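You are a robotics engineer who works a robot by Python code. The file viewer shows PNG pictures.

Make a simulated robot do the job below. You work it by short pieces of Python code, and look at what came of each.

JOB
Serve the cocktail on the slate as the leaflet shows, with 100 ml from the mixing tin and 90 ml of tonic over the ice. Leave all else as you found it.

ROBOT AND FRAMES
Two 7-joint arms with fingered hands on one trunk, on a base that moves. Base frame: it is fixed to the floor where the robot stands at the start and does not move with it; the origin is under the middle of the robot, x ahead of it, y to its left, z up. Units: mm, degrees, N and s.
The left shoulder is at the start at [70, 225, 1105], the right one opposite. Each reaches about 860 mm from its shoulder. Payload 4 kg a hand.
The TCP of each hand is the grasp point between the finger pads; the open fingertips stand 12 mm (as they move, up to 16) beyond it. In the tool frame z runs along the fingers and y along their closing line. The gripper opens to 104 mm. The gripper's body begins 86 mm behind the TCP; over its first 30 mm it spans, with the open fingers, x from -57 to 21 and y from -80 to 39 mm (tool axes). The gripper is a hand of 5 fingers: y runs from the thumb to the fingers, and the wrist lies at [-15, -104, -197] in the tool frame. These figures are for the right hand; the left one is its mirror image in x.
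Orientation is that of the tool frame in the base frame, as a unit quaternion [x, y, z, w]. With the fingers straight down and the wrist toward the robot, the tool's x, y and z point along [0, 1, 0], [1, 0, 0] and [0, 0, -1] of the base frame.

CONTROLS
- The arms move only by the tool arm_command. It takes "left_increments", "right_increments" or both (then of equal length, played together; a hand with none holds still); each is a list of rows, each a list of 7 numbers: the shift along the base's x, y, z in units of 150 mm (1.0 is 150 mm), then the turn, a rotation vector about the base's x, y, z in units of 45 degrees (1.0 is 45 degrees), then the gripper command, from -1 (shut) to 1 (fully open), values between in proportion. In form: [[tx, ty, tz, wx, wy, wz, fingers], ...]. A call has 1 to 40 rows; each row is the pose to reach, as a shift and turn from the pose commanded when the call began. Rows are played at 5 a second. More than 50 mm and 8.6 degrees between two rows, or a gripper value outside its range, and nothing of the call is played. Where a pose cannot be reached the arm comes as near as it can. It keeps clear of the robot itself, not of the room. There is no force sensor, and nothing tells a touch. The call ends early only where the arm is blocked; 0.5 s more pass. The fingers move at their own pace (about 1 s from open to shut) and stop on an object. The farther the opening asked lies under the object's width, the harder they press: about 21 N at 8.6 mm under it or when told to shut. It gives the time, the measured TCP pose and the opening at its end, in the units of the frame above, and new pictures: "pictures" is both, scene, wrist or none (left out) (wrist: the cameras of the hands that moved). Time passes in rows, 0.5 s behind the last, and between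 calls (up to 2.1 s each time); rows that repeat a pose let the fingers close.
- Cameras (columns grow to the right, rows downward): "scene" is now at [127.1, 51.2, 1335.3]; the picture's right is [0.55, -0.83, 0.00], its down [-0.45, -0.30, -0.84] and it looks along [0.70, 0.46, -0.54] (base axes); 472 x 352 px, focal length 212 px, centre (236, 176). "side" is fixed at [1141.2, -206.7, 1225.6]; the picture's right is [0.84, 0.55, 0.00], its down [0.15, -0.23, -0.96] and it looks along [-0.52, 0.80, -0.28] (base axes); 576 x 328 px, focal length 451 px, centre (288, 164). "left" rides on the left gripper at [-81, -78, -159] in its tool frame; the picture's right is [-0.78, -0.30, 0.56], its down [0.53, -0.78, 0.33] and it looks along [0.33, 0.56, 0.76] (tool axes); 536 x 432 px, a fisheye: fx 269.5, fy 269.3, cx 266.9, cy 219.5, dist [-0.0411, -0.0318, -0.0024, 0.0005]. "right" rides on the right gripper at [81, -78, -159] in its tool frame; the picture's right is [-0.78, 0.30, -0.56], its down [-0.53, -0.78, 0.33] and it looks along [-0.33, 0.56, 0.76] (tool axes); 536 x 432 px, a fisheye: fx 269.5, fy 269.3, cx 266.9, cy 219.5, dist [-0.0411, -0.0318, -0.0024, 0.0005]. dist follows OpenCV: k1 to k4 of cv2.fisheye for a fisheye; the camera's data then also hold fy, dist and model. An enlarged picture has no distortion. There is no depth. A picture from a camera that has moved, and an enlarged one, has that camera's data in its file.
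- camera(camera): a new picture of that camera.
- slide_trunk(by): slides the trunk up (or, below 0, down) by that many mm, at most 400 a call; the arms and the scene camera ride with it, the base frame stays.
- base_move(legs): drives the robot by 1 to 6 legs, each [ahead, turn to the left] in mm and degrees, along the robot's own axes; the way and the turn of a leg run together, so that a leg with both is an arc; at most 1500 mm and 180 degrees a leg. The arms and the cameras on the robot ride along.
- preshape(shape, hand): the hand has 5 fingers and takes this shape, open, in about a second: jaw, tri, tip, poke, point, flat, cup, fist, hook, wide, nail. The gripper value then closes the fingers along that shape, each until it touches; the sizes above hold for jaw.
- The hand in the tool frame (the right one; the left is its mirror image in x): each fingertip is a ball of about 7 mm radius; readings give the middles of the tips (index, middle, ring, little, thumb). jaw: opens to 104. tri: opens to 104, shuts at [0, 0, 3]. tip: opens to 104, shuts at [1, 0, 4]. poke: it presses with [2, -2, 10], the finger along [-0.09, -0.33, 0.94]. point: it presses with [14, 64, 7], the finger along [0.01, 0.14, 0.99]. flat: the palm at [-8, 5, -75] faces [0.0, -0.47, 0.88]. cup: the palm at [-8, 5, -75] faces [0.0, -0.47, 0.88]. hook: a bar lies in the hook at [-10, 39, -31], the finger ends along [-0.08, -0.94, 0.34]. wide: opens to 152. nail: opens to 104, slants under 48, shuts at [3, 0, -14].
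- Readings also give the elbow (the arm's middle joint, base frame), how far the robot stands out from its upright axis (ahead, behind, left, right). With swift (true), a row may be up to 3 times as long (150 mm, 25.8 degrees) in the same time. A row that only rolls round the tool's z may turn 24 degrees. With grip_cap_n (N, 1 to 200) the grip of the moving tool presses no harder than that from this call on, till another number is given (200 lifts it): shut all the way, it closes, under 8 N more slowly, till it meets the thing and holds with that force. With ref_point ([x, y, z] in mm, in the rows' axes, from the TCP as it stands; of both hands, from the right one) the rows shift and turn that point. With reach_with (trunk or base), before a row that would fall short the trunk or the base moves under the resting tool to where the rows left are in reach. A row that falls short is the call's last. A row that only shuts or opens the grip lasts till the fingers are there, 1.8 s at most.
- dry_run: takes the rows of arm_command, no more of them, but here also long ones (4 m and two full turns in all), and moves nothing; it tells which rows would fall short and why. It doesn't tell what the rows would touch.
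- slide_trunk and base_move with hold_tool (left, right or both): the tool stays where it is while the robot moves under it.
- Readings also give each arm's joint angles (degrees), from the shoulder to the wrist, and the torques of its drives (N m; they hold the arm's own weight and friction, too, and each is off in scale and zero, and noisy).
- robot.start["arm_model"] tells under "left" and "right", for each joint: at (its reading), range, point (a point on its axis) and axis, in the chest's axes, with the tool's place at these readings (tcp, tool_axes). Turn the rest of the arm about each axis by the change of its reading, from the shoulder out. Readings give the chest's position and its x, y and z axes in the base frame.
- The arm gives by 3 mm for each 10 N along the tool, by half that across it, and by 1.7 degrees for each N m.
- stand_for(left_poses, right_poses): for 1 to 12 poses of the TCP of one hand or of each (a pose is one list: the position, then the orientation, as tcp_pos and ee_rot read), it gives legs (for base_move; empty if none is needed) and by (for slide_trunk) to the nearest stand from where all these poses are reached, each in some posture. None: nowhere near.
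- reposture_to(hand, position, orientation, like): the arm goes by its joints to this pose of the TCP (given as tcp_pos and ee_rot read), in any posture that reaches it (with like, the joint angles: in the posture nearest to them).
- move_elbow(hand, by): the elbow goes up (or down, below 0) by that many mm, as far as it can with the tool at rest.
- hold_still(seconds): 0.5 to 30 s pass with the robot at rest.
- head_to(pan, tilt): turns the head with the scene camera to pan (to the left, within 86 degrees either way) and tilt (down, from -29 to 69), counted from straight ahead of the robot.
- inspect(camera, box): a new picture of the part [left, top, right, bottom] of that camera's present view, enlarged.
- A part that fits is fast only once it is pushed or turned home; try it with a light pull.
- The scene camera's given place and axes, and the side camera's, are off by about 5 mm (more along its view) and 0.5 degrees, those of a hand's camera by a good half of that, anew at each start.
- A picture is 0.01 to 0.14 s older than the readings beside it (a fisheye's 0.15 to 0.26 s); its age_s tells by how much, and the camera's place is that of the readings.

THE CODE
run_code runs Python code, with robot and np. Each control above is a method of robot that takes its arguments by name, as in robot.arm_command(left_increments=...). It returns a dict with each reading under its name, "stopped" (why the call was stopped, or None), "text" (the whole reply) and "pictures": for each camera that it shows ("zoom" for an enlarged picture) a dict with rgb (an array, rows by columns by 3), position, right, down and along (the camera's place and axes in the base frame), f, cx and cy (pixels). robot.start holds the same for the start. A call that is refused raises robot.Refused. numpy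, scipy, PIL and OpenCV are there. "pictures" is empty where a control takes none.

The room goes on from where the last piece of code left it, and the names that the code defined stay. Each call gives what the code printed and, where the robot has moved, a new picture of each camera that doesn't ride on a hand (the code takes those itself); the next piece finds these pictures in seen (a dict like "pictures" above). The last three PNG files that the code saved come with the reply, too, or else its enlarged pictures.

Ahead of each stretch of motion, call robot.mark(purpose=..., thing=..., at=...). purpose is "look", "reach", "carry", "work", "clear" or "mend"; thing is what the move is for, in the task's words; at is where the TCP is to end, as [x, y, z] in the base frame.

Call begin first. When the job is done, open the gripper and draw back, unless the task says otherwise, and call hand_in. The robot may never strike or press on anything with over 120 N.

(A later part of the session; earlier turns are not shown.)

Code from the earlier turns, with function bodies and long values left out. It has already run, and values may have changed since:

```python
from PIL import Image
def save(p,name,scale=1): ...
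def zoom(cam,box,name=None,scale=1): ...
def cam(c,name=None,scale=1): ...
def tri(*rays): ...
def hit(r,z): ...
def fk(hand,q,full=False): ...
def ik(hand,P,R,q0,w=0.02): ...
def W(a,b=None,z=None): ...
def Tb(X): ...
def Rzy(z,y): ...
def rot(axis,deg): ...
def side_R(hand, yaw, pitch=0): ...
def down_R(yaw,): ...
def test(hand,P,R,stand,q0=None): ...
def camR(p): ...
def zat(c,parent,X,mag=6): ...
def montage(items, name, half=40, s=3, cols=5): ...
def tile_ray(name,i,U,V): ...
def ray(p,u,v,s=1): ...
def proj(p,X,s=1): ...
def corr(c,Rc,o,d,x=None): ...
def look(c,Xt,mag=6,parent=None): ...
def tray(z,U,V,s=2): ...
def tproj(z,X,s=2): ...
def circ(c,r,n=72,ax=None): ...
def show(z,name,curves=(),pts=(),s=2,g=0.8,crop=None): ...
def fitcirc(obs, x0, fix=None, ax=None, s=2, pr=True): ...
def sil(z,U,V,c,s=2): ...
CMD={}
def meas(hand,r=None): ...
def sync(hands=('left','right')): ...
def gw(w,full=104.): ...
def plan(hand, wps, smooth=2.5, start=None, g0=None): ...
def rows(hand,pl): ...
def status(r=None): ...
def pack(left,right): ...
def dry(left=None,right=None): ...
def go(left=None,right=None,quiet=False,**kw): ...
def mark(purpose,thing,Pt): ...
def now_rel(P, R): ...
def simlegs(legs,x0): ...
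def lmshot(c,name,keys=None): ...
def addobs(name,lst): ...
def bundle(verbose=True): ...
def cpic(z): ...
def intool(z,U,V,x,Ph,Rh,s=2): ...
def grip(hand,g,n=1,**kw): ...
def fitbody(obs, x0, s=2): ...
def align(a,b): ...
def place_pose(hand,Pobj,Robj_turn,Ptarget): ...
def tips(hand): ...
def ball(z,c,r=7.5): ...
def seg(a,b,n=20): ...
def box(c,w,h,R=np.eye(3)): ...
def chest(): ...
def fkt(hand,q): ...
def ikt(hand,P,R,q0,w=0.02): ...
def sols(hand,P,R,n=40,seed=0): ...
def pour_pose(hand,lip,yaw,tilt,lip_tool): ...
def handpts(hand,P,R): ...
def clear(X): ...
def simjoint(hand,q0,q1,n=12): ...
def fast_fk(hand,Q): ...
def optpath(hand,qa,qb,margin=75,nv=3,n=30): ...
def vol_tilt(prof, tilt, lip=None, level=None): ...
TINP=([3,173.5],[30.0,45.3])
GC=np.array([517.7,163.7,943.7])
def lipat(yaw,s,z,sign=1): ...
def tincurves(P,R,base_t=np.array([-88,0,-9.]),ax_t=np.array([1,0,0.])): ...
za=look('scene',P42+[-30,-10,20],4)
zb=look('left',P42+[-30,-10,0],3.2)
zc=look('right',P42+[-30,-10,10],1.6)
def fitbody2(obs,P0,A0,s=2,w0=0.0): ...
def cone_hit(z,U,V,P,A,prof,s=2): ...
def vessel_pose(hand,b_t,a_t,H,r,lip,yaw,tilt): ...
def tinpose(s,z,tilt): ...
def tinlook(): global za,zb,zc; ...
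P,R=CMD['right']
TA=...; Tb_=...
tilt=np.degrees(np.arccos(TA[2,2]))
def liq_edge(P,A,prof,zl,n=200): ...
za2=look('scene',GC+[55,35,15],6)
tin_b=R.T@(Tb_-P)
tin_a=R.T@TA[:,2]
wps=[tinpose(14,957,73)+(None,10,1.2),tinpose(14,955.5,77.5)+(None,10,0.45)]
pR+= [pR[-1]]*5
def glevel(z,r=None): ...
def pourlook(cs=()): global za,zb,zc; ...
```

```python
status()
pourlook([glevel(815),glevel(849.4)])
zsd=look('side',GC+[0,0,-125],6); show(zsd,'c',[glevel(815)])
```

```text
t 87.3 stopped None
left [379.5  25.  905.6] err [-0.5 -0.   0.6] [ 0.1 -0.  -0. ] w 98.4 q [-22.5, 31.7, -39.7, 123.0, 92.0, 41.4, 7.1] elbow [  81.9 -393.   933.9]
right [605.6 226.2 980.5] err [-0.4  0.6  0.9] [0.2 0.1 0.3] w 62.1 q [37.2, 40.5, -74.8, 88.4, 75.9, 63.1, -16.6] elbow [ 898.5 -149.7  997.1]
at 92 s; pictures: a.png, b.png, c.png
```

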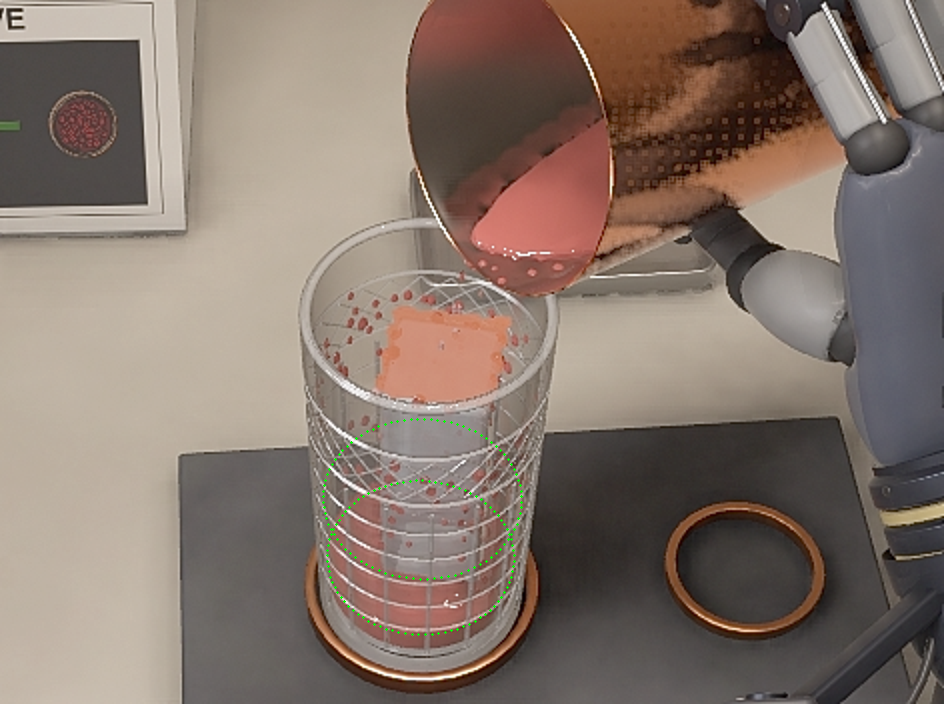

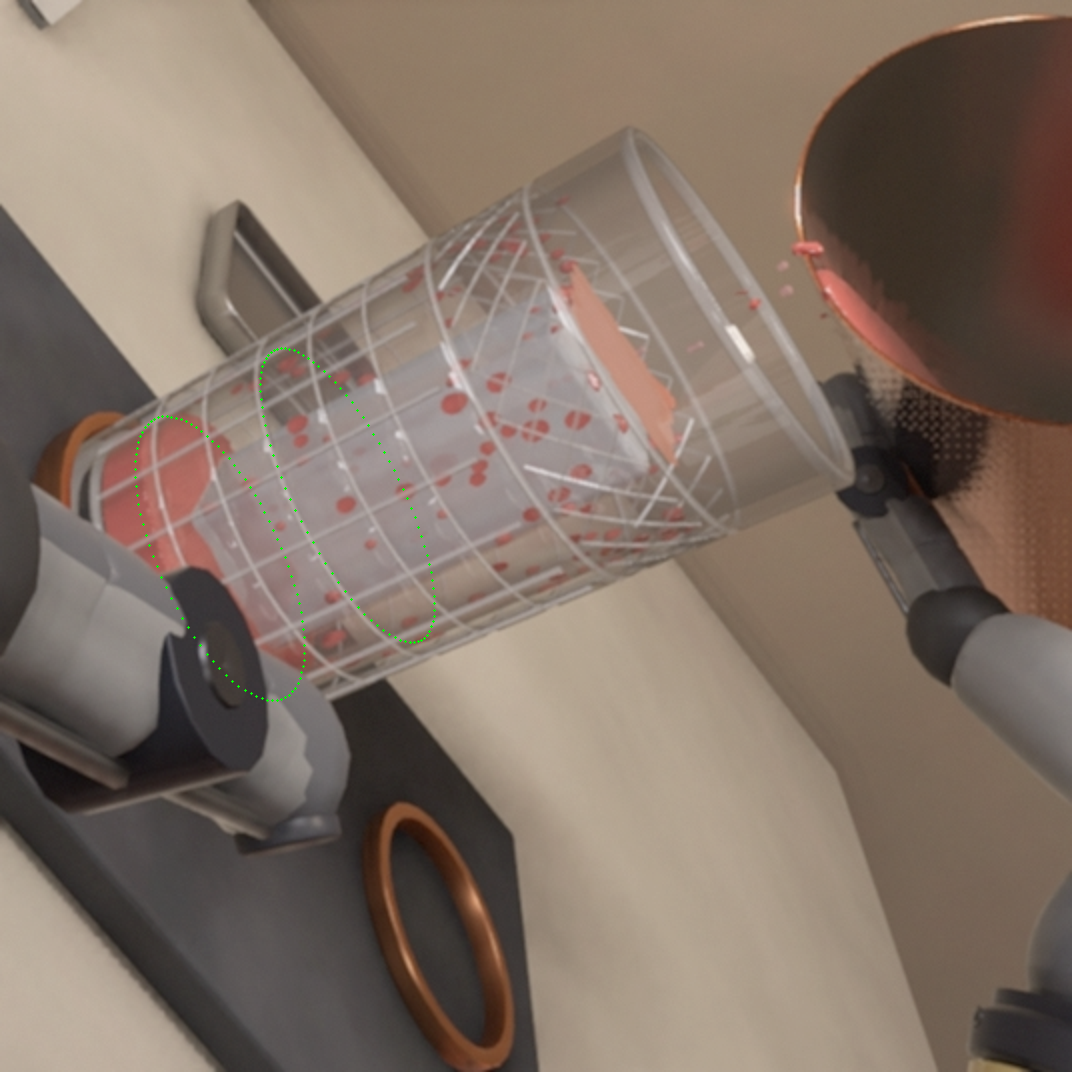

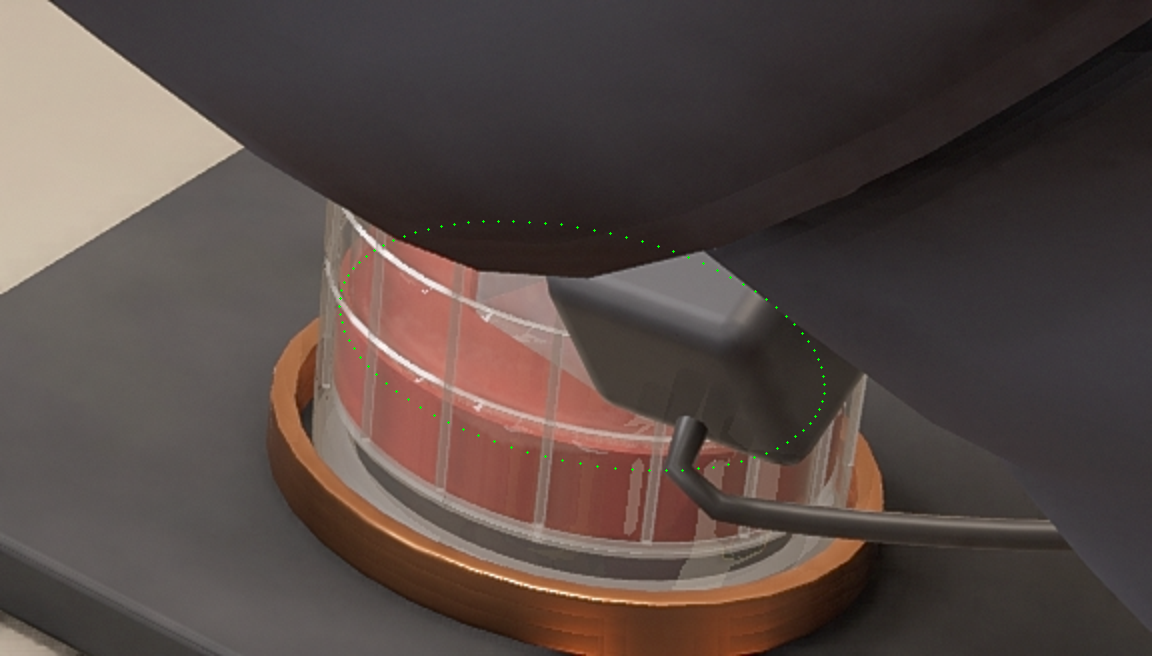

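```python
print('level',fitcirc([(zsd,[(345,335),(420,385),(520,430),(620,452),(740,453)])],[GC[0],GC[1],818,32.3],fix=[0,1,3]))
def gvol(z,ice=1089.,floor=804.5):
    h=np.linspace(0,z-floor,200); return float(np.trapezoid(np.pi*(32+0.0226*h)**2-ice,h)/1000)
print([(z,round(gvol(z),1)) for z in (818,830,840,845,849.4,855,880,886.3)])
pR=plan('right',[tinpose(14,954.5,81)+(None,10,0.35)],smooth=1.5); pR+=[pR[-1]]*8; print(len(pR))
mark('work','mixing tin',pR[-1][0])
go(right=pR)
pourlook([glevel(849.4)])
```

```text
[517.7 163.7 817.4  32.3] rms px 5.8
level [517.7 163.7 817.4  32.3]
[(818, 29.1), (830, 55.8), (840, 78.4), (845, 89.9), (849.4, 100.2), (855, 113.3), (880, 173.8), (886.3, 189.6)]
20
t 96.5 stopped None
left [379.4  24.9 905.6] err [-0.6 -0.1  0.6] [ 0.1 -0.  -0. ] w 98.4 q [-22.5, 31.7, -39.7, 123.0, 91.9, 41.4, 7.1] elbow [  81.9 -393.   933.9]
right [604.5 224.  983.2] err [-0.  -0.9 -1. ] [ 0.3 -0.1  0.2] w 62.1 q [37.7, 41.1, -75.1, 88.8, 74.2, 62.5, -18.3] elbow [ 899.2 -149.5  999.2]
at 98 s; pictures: scene, side, a.png, b.png, c.png
```

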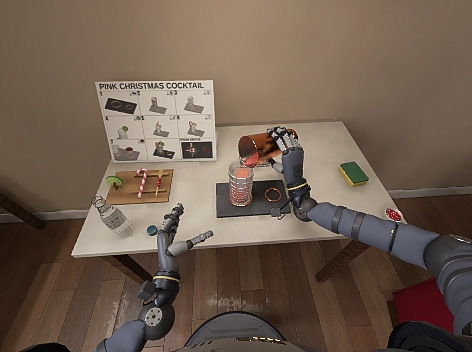

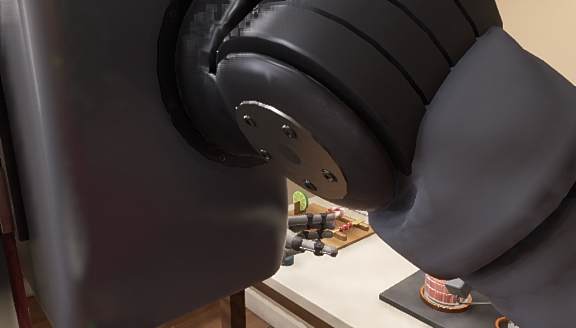

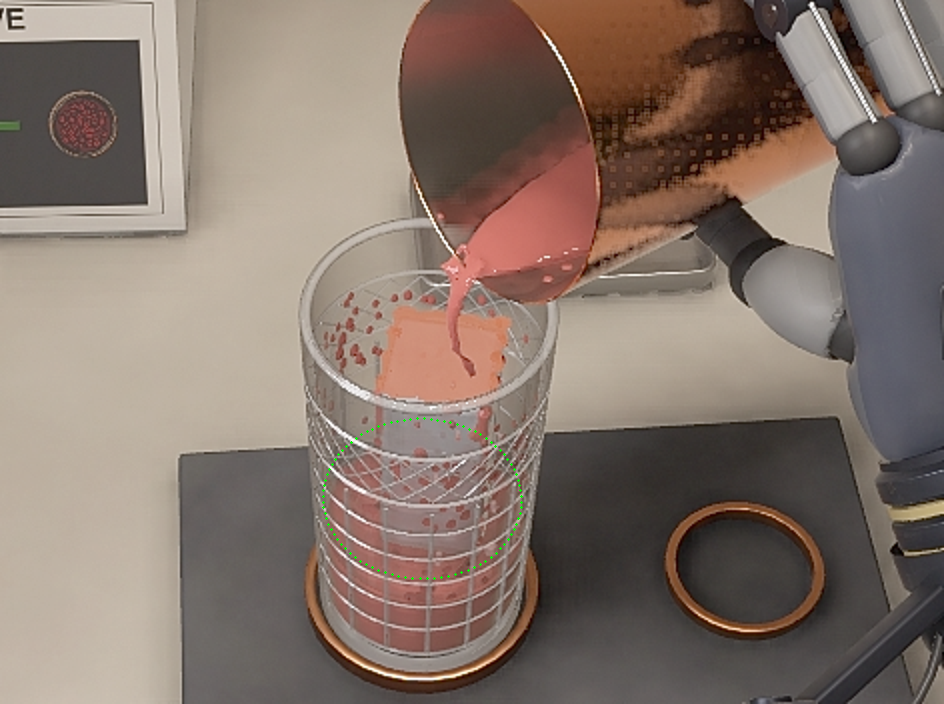

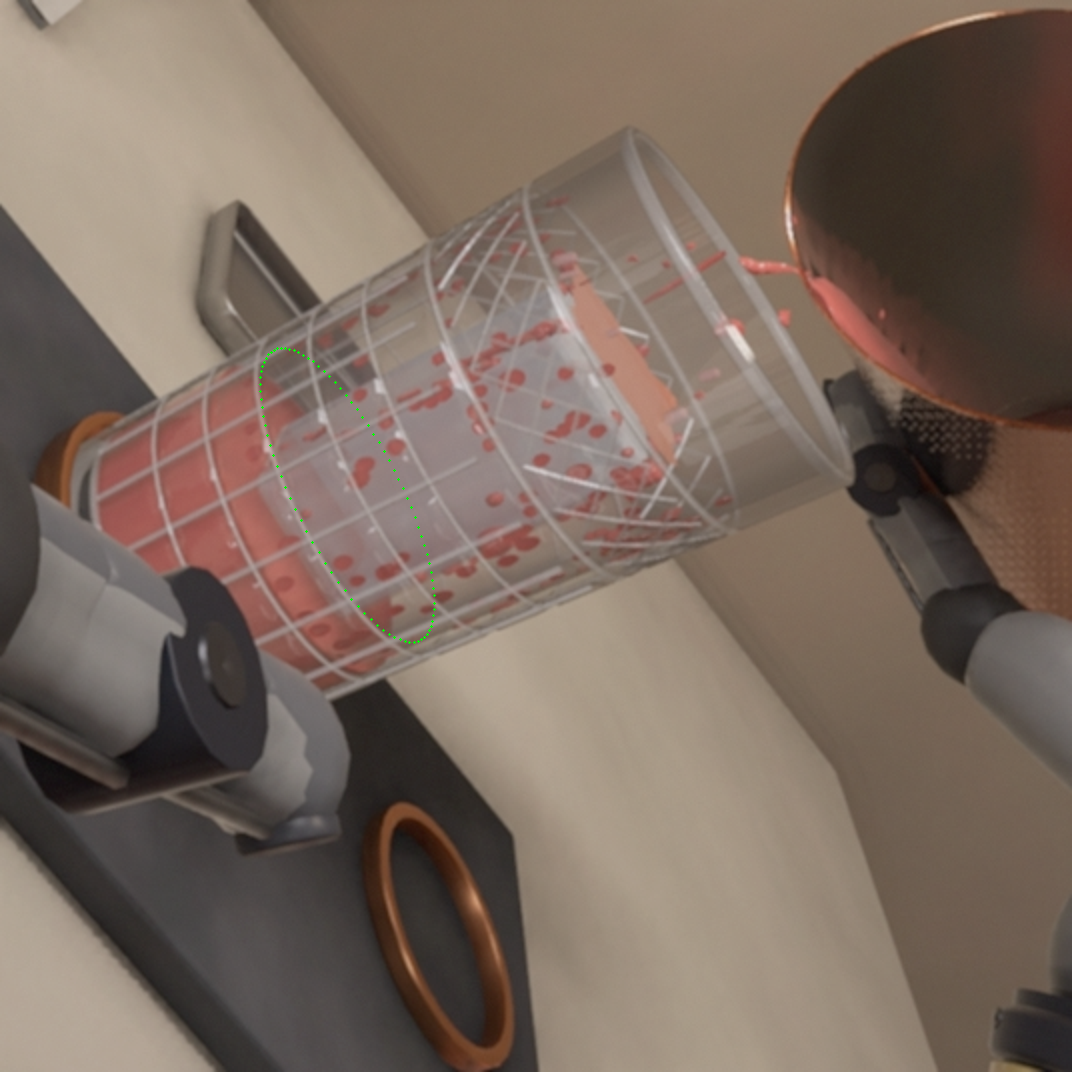

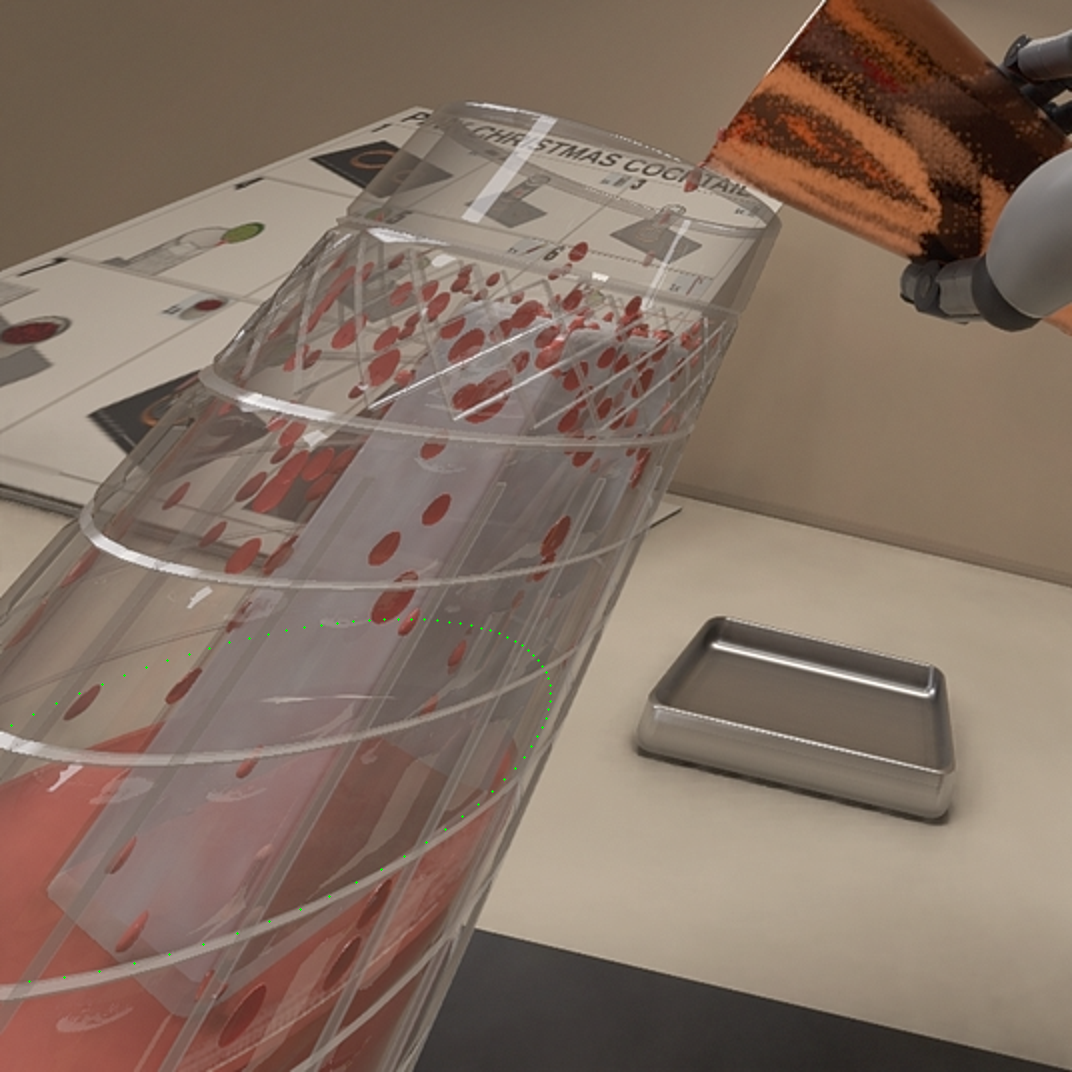

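```python
def ticks(z,zs_,r=None):
    # points on the two silhouette sides and the near side of the inner wall
    c=Tb(cpic(z)['position']); d=np.array([GC[0]-c[0],GC[1]-c[1],0]); d/=np.linalg.norm(d); n=np.array([-d[1],d[0],0])
    return [np.array([GC[0],GC[1],h])+(32+0.0226*(h-805))*v for h in zs_ for v in (n,-n,-d)]
def upright(z,name,cs=(),s=2,g=0.8):
    show(z,name,cs,s=s,g=g)
    a,b=tproj(z,[GC-[0,0,100],GC-[0,0,90]],s); ang=np.degrees(np.arctan2(b[0]-a[0],-(b[1]-a[1])))
    return ang
def levellook(zc_=840,cs=None,c='left'):
    z=look(c,[GC[0],GC[1],zc_],6); z['shot']='m3'+c; return z
zb=levellook(845); show(zb,'a'); show(zb,'b',[glevel(835),glevel(840),glevel(845)])
```

```text
at 101 s; pictures: a.png, b.png
```

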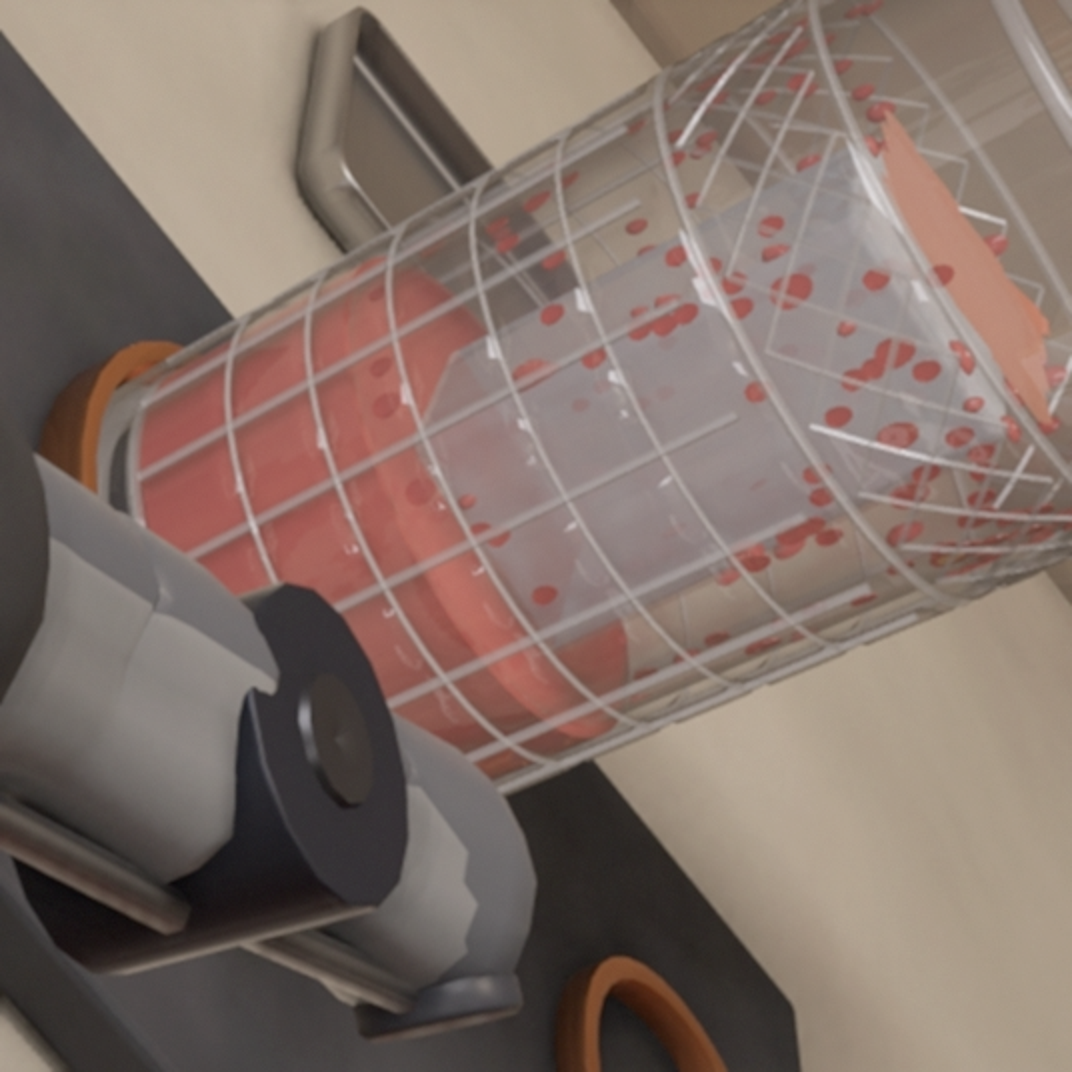

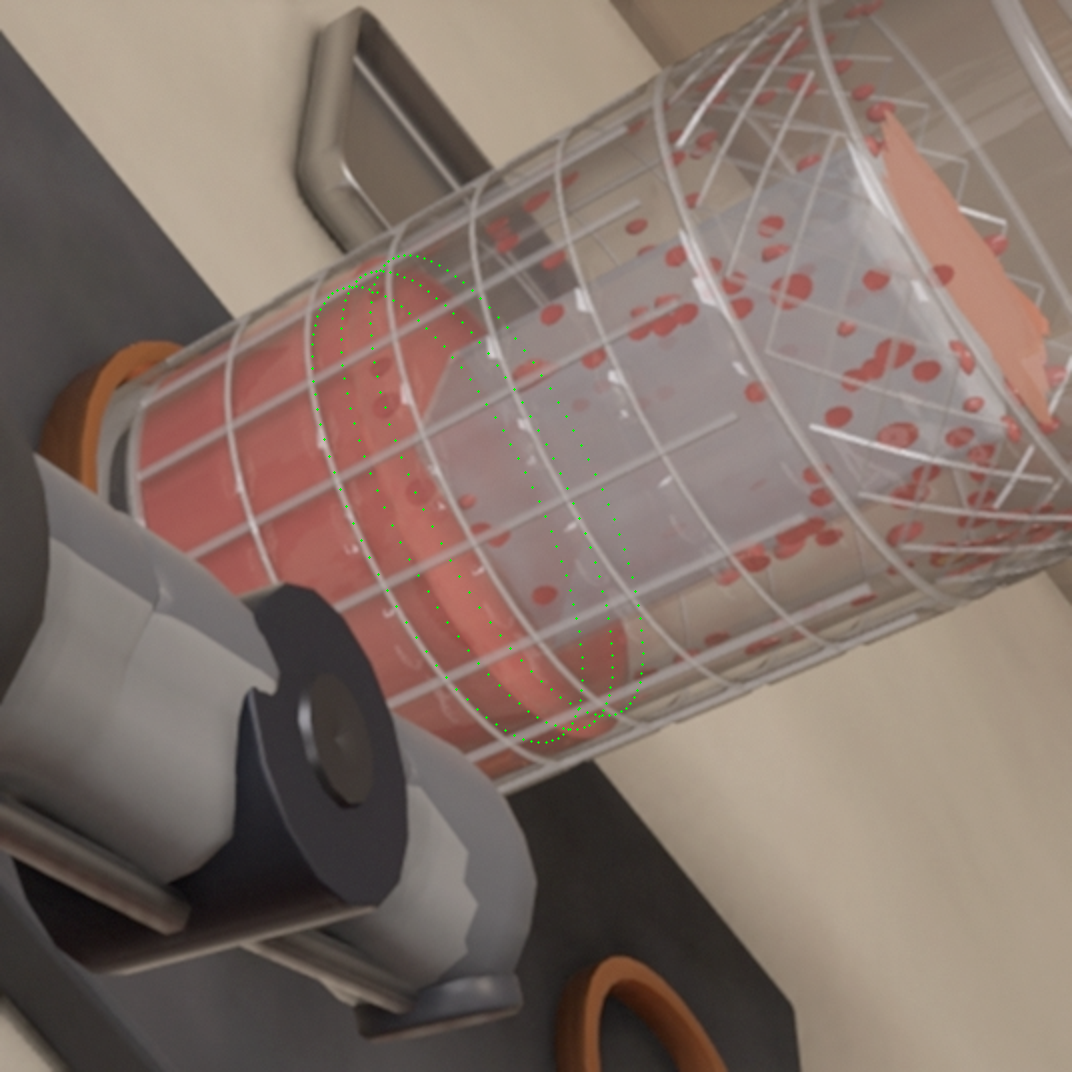

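```python
def redmask(z):
    a=z['rgb'].astype(float); return (a[...,0]-a[...,1])/(a[...,0]+a[...,1]+1)
zb=levellook(835); m=redmask(zb)
Image.fromarray(np.clip((m-0.03)*255/0.25,0,255).astype(np.uint8)).resize((1072,1072),Image.BICUBIC).save('a.png')
show(zb,'b')
c=Tb(cpic(zb)['position']); d=np.array([GC[0]-c[0],GC[1]-c[1],0]); d/=np.linalg.norm(d); n=np.array([-d[1],d[0],0])
from scipy.ndimage import map_coordinates
gray=zb['rgb'].astype(float).mean(2)
for h in (812,822,828,832,838):
    rr=np.arange(28,41,0.5)
    for sg in (1,-1):
        uv=tproj(zb,np.array([GC[0],GC[1],h])+np.outer(sg*rr,n),1)
        print(h,sg,' '.join('%2d'%(100*v) for v in map_coordinates(m,[uv[:,1],uv[:,0]],order=1)))
print('    r',' '.join('%2d'%v for v in rr))
```

```text
812 1 27 21 14  9  8 10 15 15 10 10 17 24 20 11  7  5  4  3  2  2  4  3  2  3  3  3
812 -1  2  2  2  2  2  2  2  2  2  2  2  2  2  2  2  2  2  2  2  2  3  2  2  2  2  3
822 1 28 29 31 31 26 23 20 16 11  8 11 14 12  8  6  6  5  4  5  5  4  5  5  5  5  5
822 -1 29 26 22 12  6  7 17 26 25 20 14  9  5  4  4  4  4  4  4  3  3  3  2  3  3  2
828 1 28 27 26 24 21 17 13  8  6  6  9 14 13  9  6  6  5  5  4  5  5  5  4  4  4  4
828 -1 26 22 22 17  7  5  7  8 10 15 23 24 15  6  4  3  5  8  6  7  6  8  8  8  7  6
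832 1 29 29 28 28 26 24 22 18 13  8  9 13 14 10  6  4  4  5  4  4  5  5  5  5  5  5
832 -1 29 28 23 19  8  6 12 27 28 26 25 22 13  7  5  3  5  7  8  7  6  8  7  7  6  6
838 1 27 27 27 29 30 25 21 18 14  9 11 18 21 14  9  6  5  4  5  6  6  6  5  5  6  5
838 -1 26 25 25 23 13  9 12 23 27 30 30 28 22  8  6  4  4  6  5  5  6  5  7  8  9  9
    r 28 28 29 29 30 30 31 31 32 32 33 33 34 34 35 35 36 36 37 37 38 38 39 39 40 40
at 103 s; pictures: a.png, b.png
```

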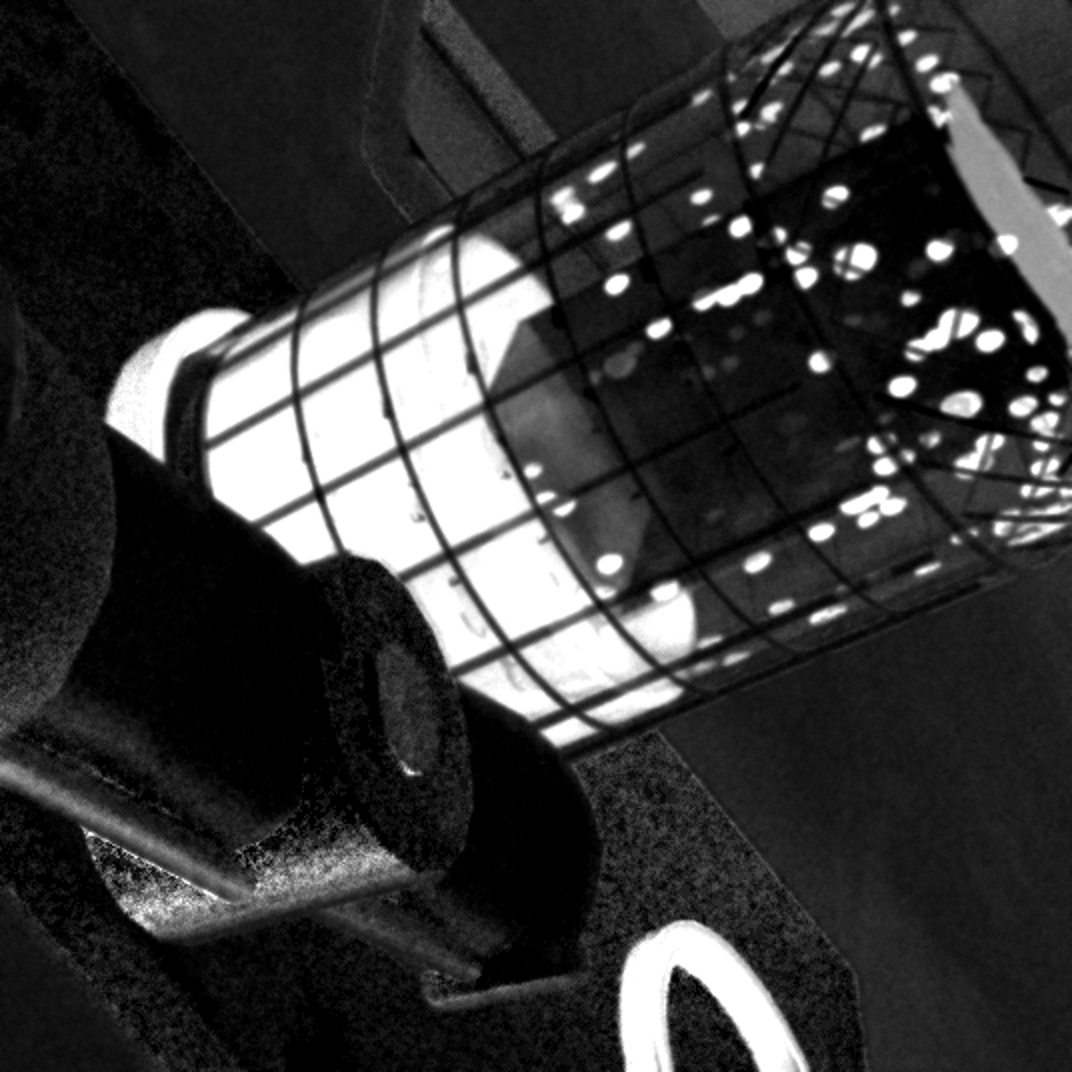

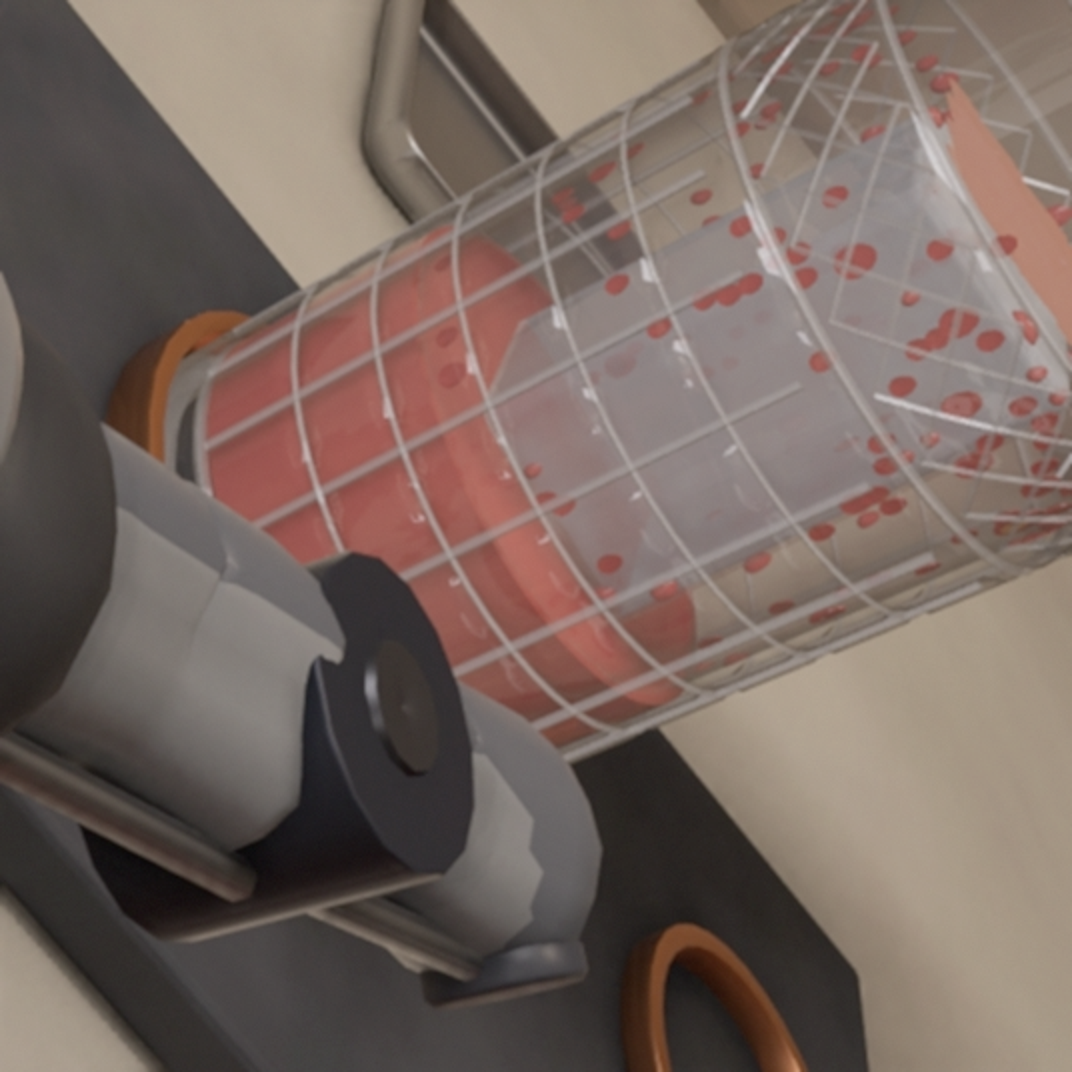

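```python
pR=plan('right',[tinpose(14,954.3,82.0)+(None,10,0.3)],smooth=1); pR+=[pR[-1]]*12; print(len(pR))
go(right=pR)
zb=levellook(845); show(zb,'a'); show(zb,'b',[glevel(845,34.4),glevel(850,34.5)])
za=look('scene',GC+[20,10,-25],5); za['shot']='m3scene'; show(za,'c',g=0.7)
```

```text
17
t 108.5 stopped None
left [379.4  24.9 905.6] err [-0.6 -0.1  0.6] [ 0.1 -0.  -0. ] w 98.4 q [-22.5, 31.7, -39.7, 123.0, 91.9, 41.4, 7.1] elbow [  81.9 -393.   933.9]
right [603.3 225.2 985.5] err [-0.8  0.6 -0.1] [0.  0.2 0.2] w 62.1 q [37.9, 41.3, -75.0, 89.0, 73.8, 62.1, -18.7] elbow [ 901.6 -148.7 1003.7]
at 109 s; pictures: scene, side, a.png, b.png, c.png
```

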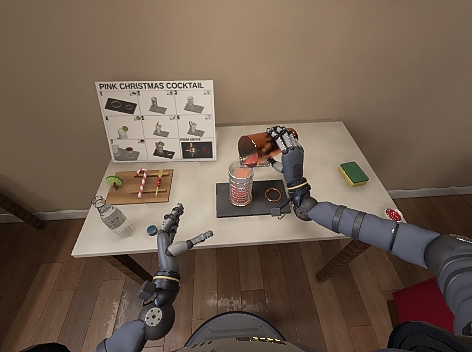

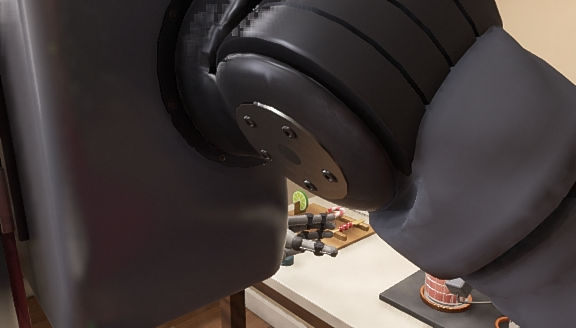

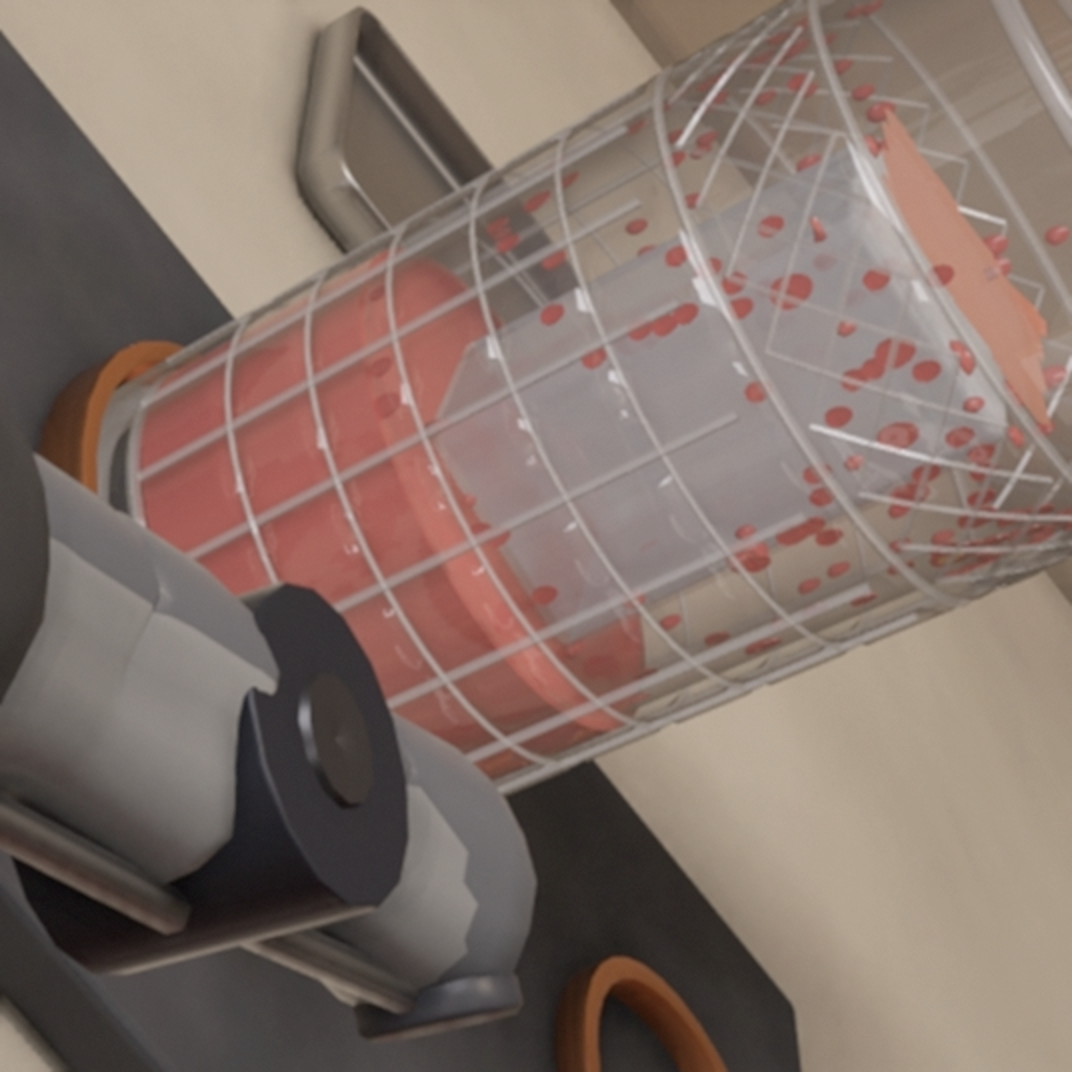

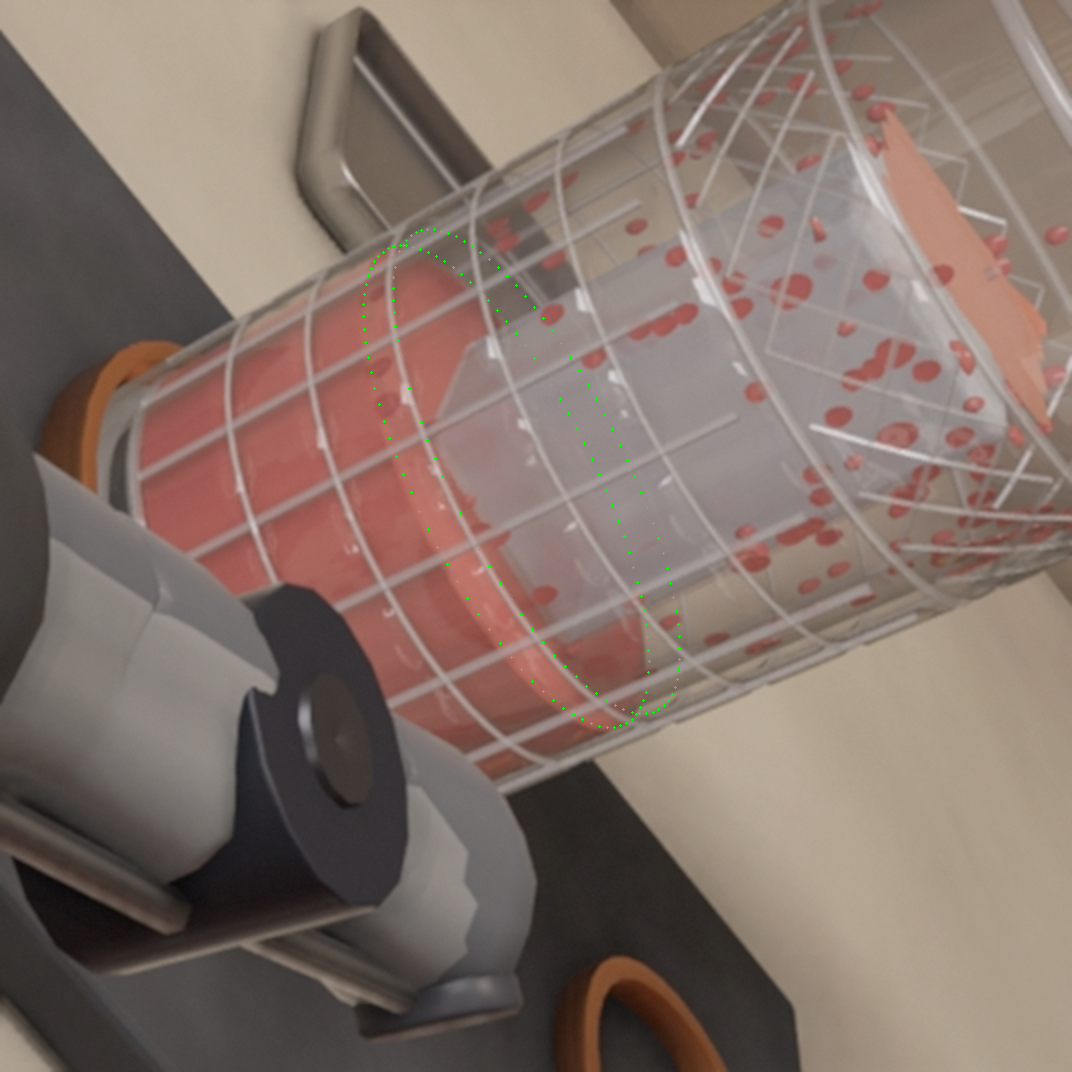

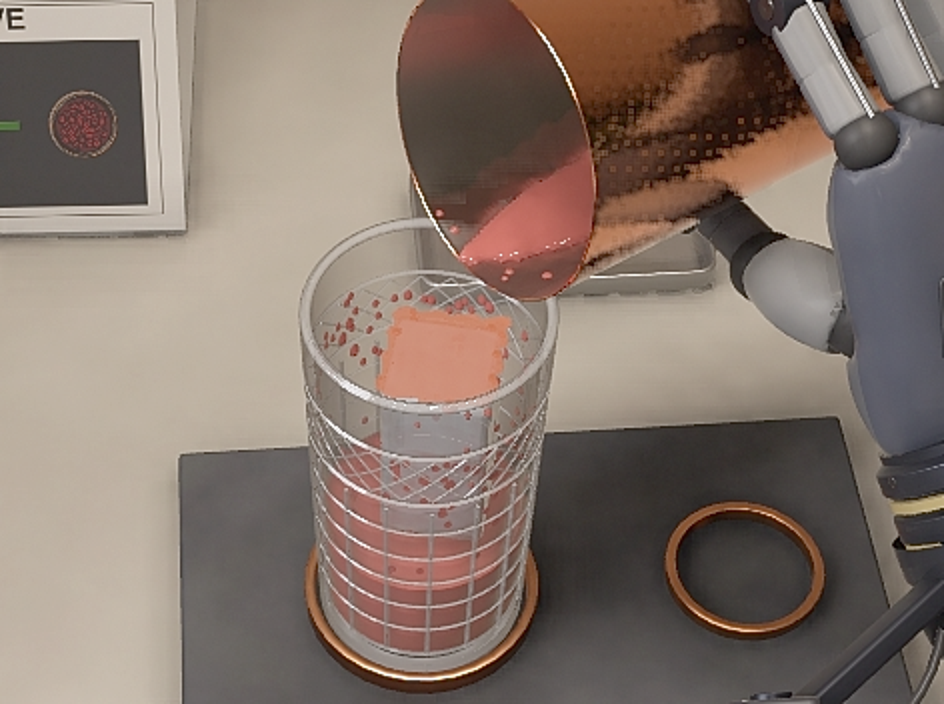

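```python
pR=plan('right',[tinpose(14,954,83.2)+(None,10,0.35)],smooth=1); pR+=[pR[-1]]*12; print(len(pR))
go(right=pR)
zb=levellook(845); show(zb,'a'); show(zb,'b',[glevel(845,34.4),glevel(850,34.5)])
za=look('scene',GC+[20,10,-25],5); za['shot']='m3scene'; show(za,'c',g=0.7)
```

```text
17
t 112.6 stopped None
left [379.4  24.9 905.7] err [-0.6 -0.1  0.7] [ 0.1 -0.  -0. ] w 98.4 q [-22.5, 31.7, -39.7, 123.0, 91.9, 41.4, 7.1] elbow [  81.9 -393.   933.9]
right [602.7 222.4 986.4] err [-0.8 -1.8 -0.8] [-0.1  0.1  0.1] w 62.1 q [38.0, 41.6, -75.0, 89.4, 73.5, 61.8, -19.4] elbow [ 905.5 -149.9 1001.9]
at 114 s; pictures: scene, side, a.png, b.png, c.png
```

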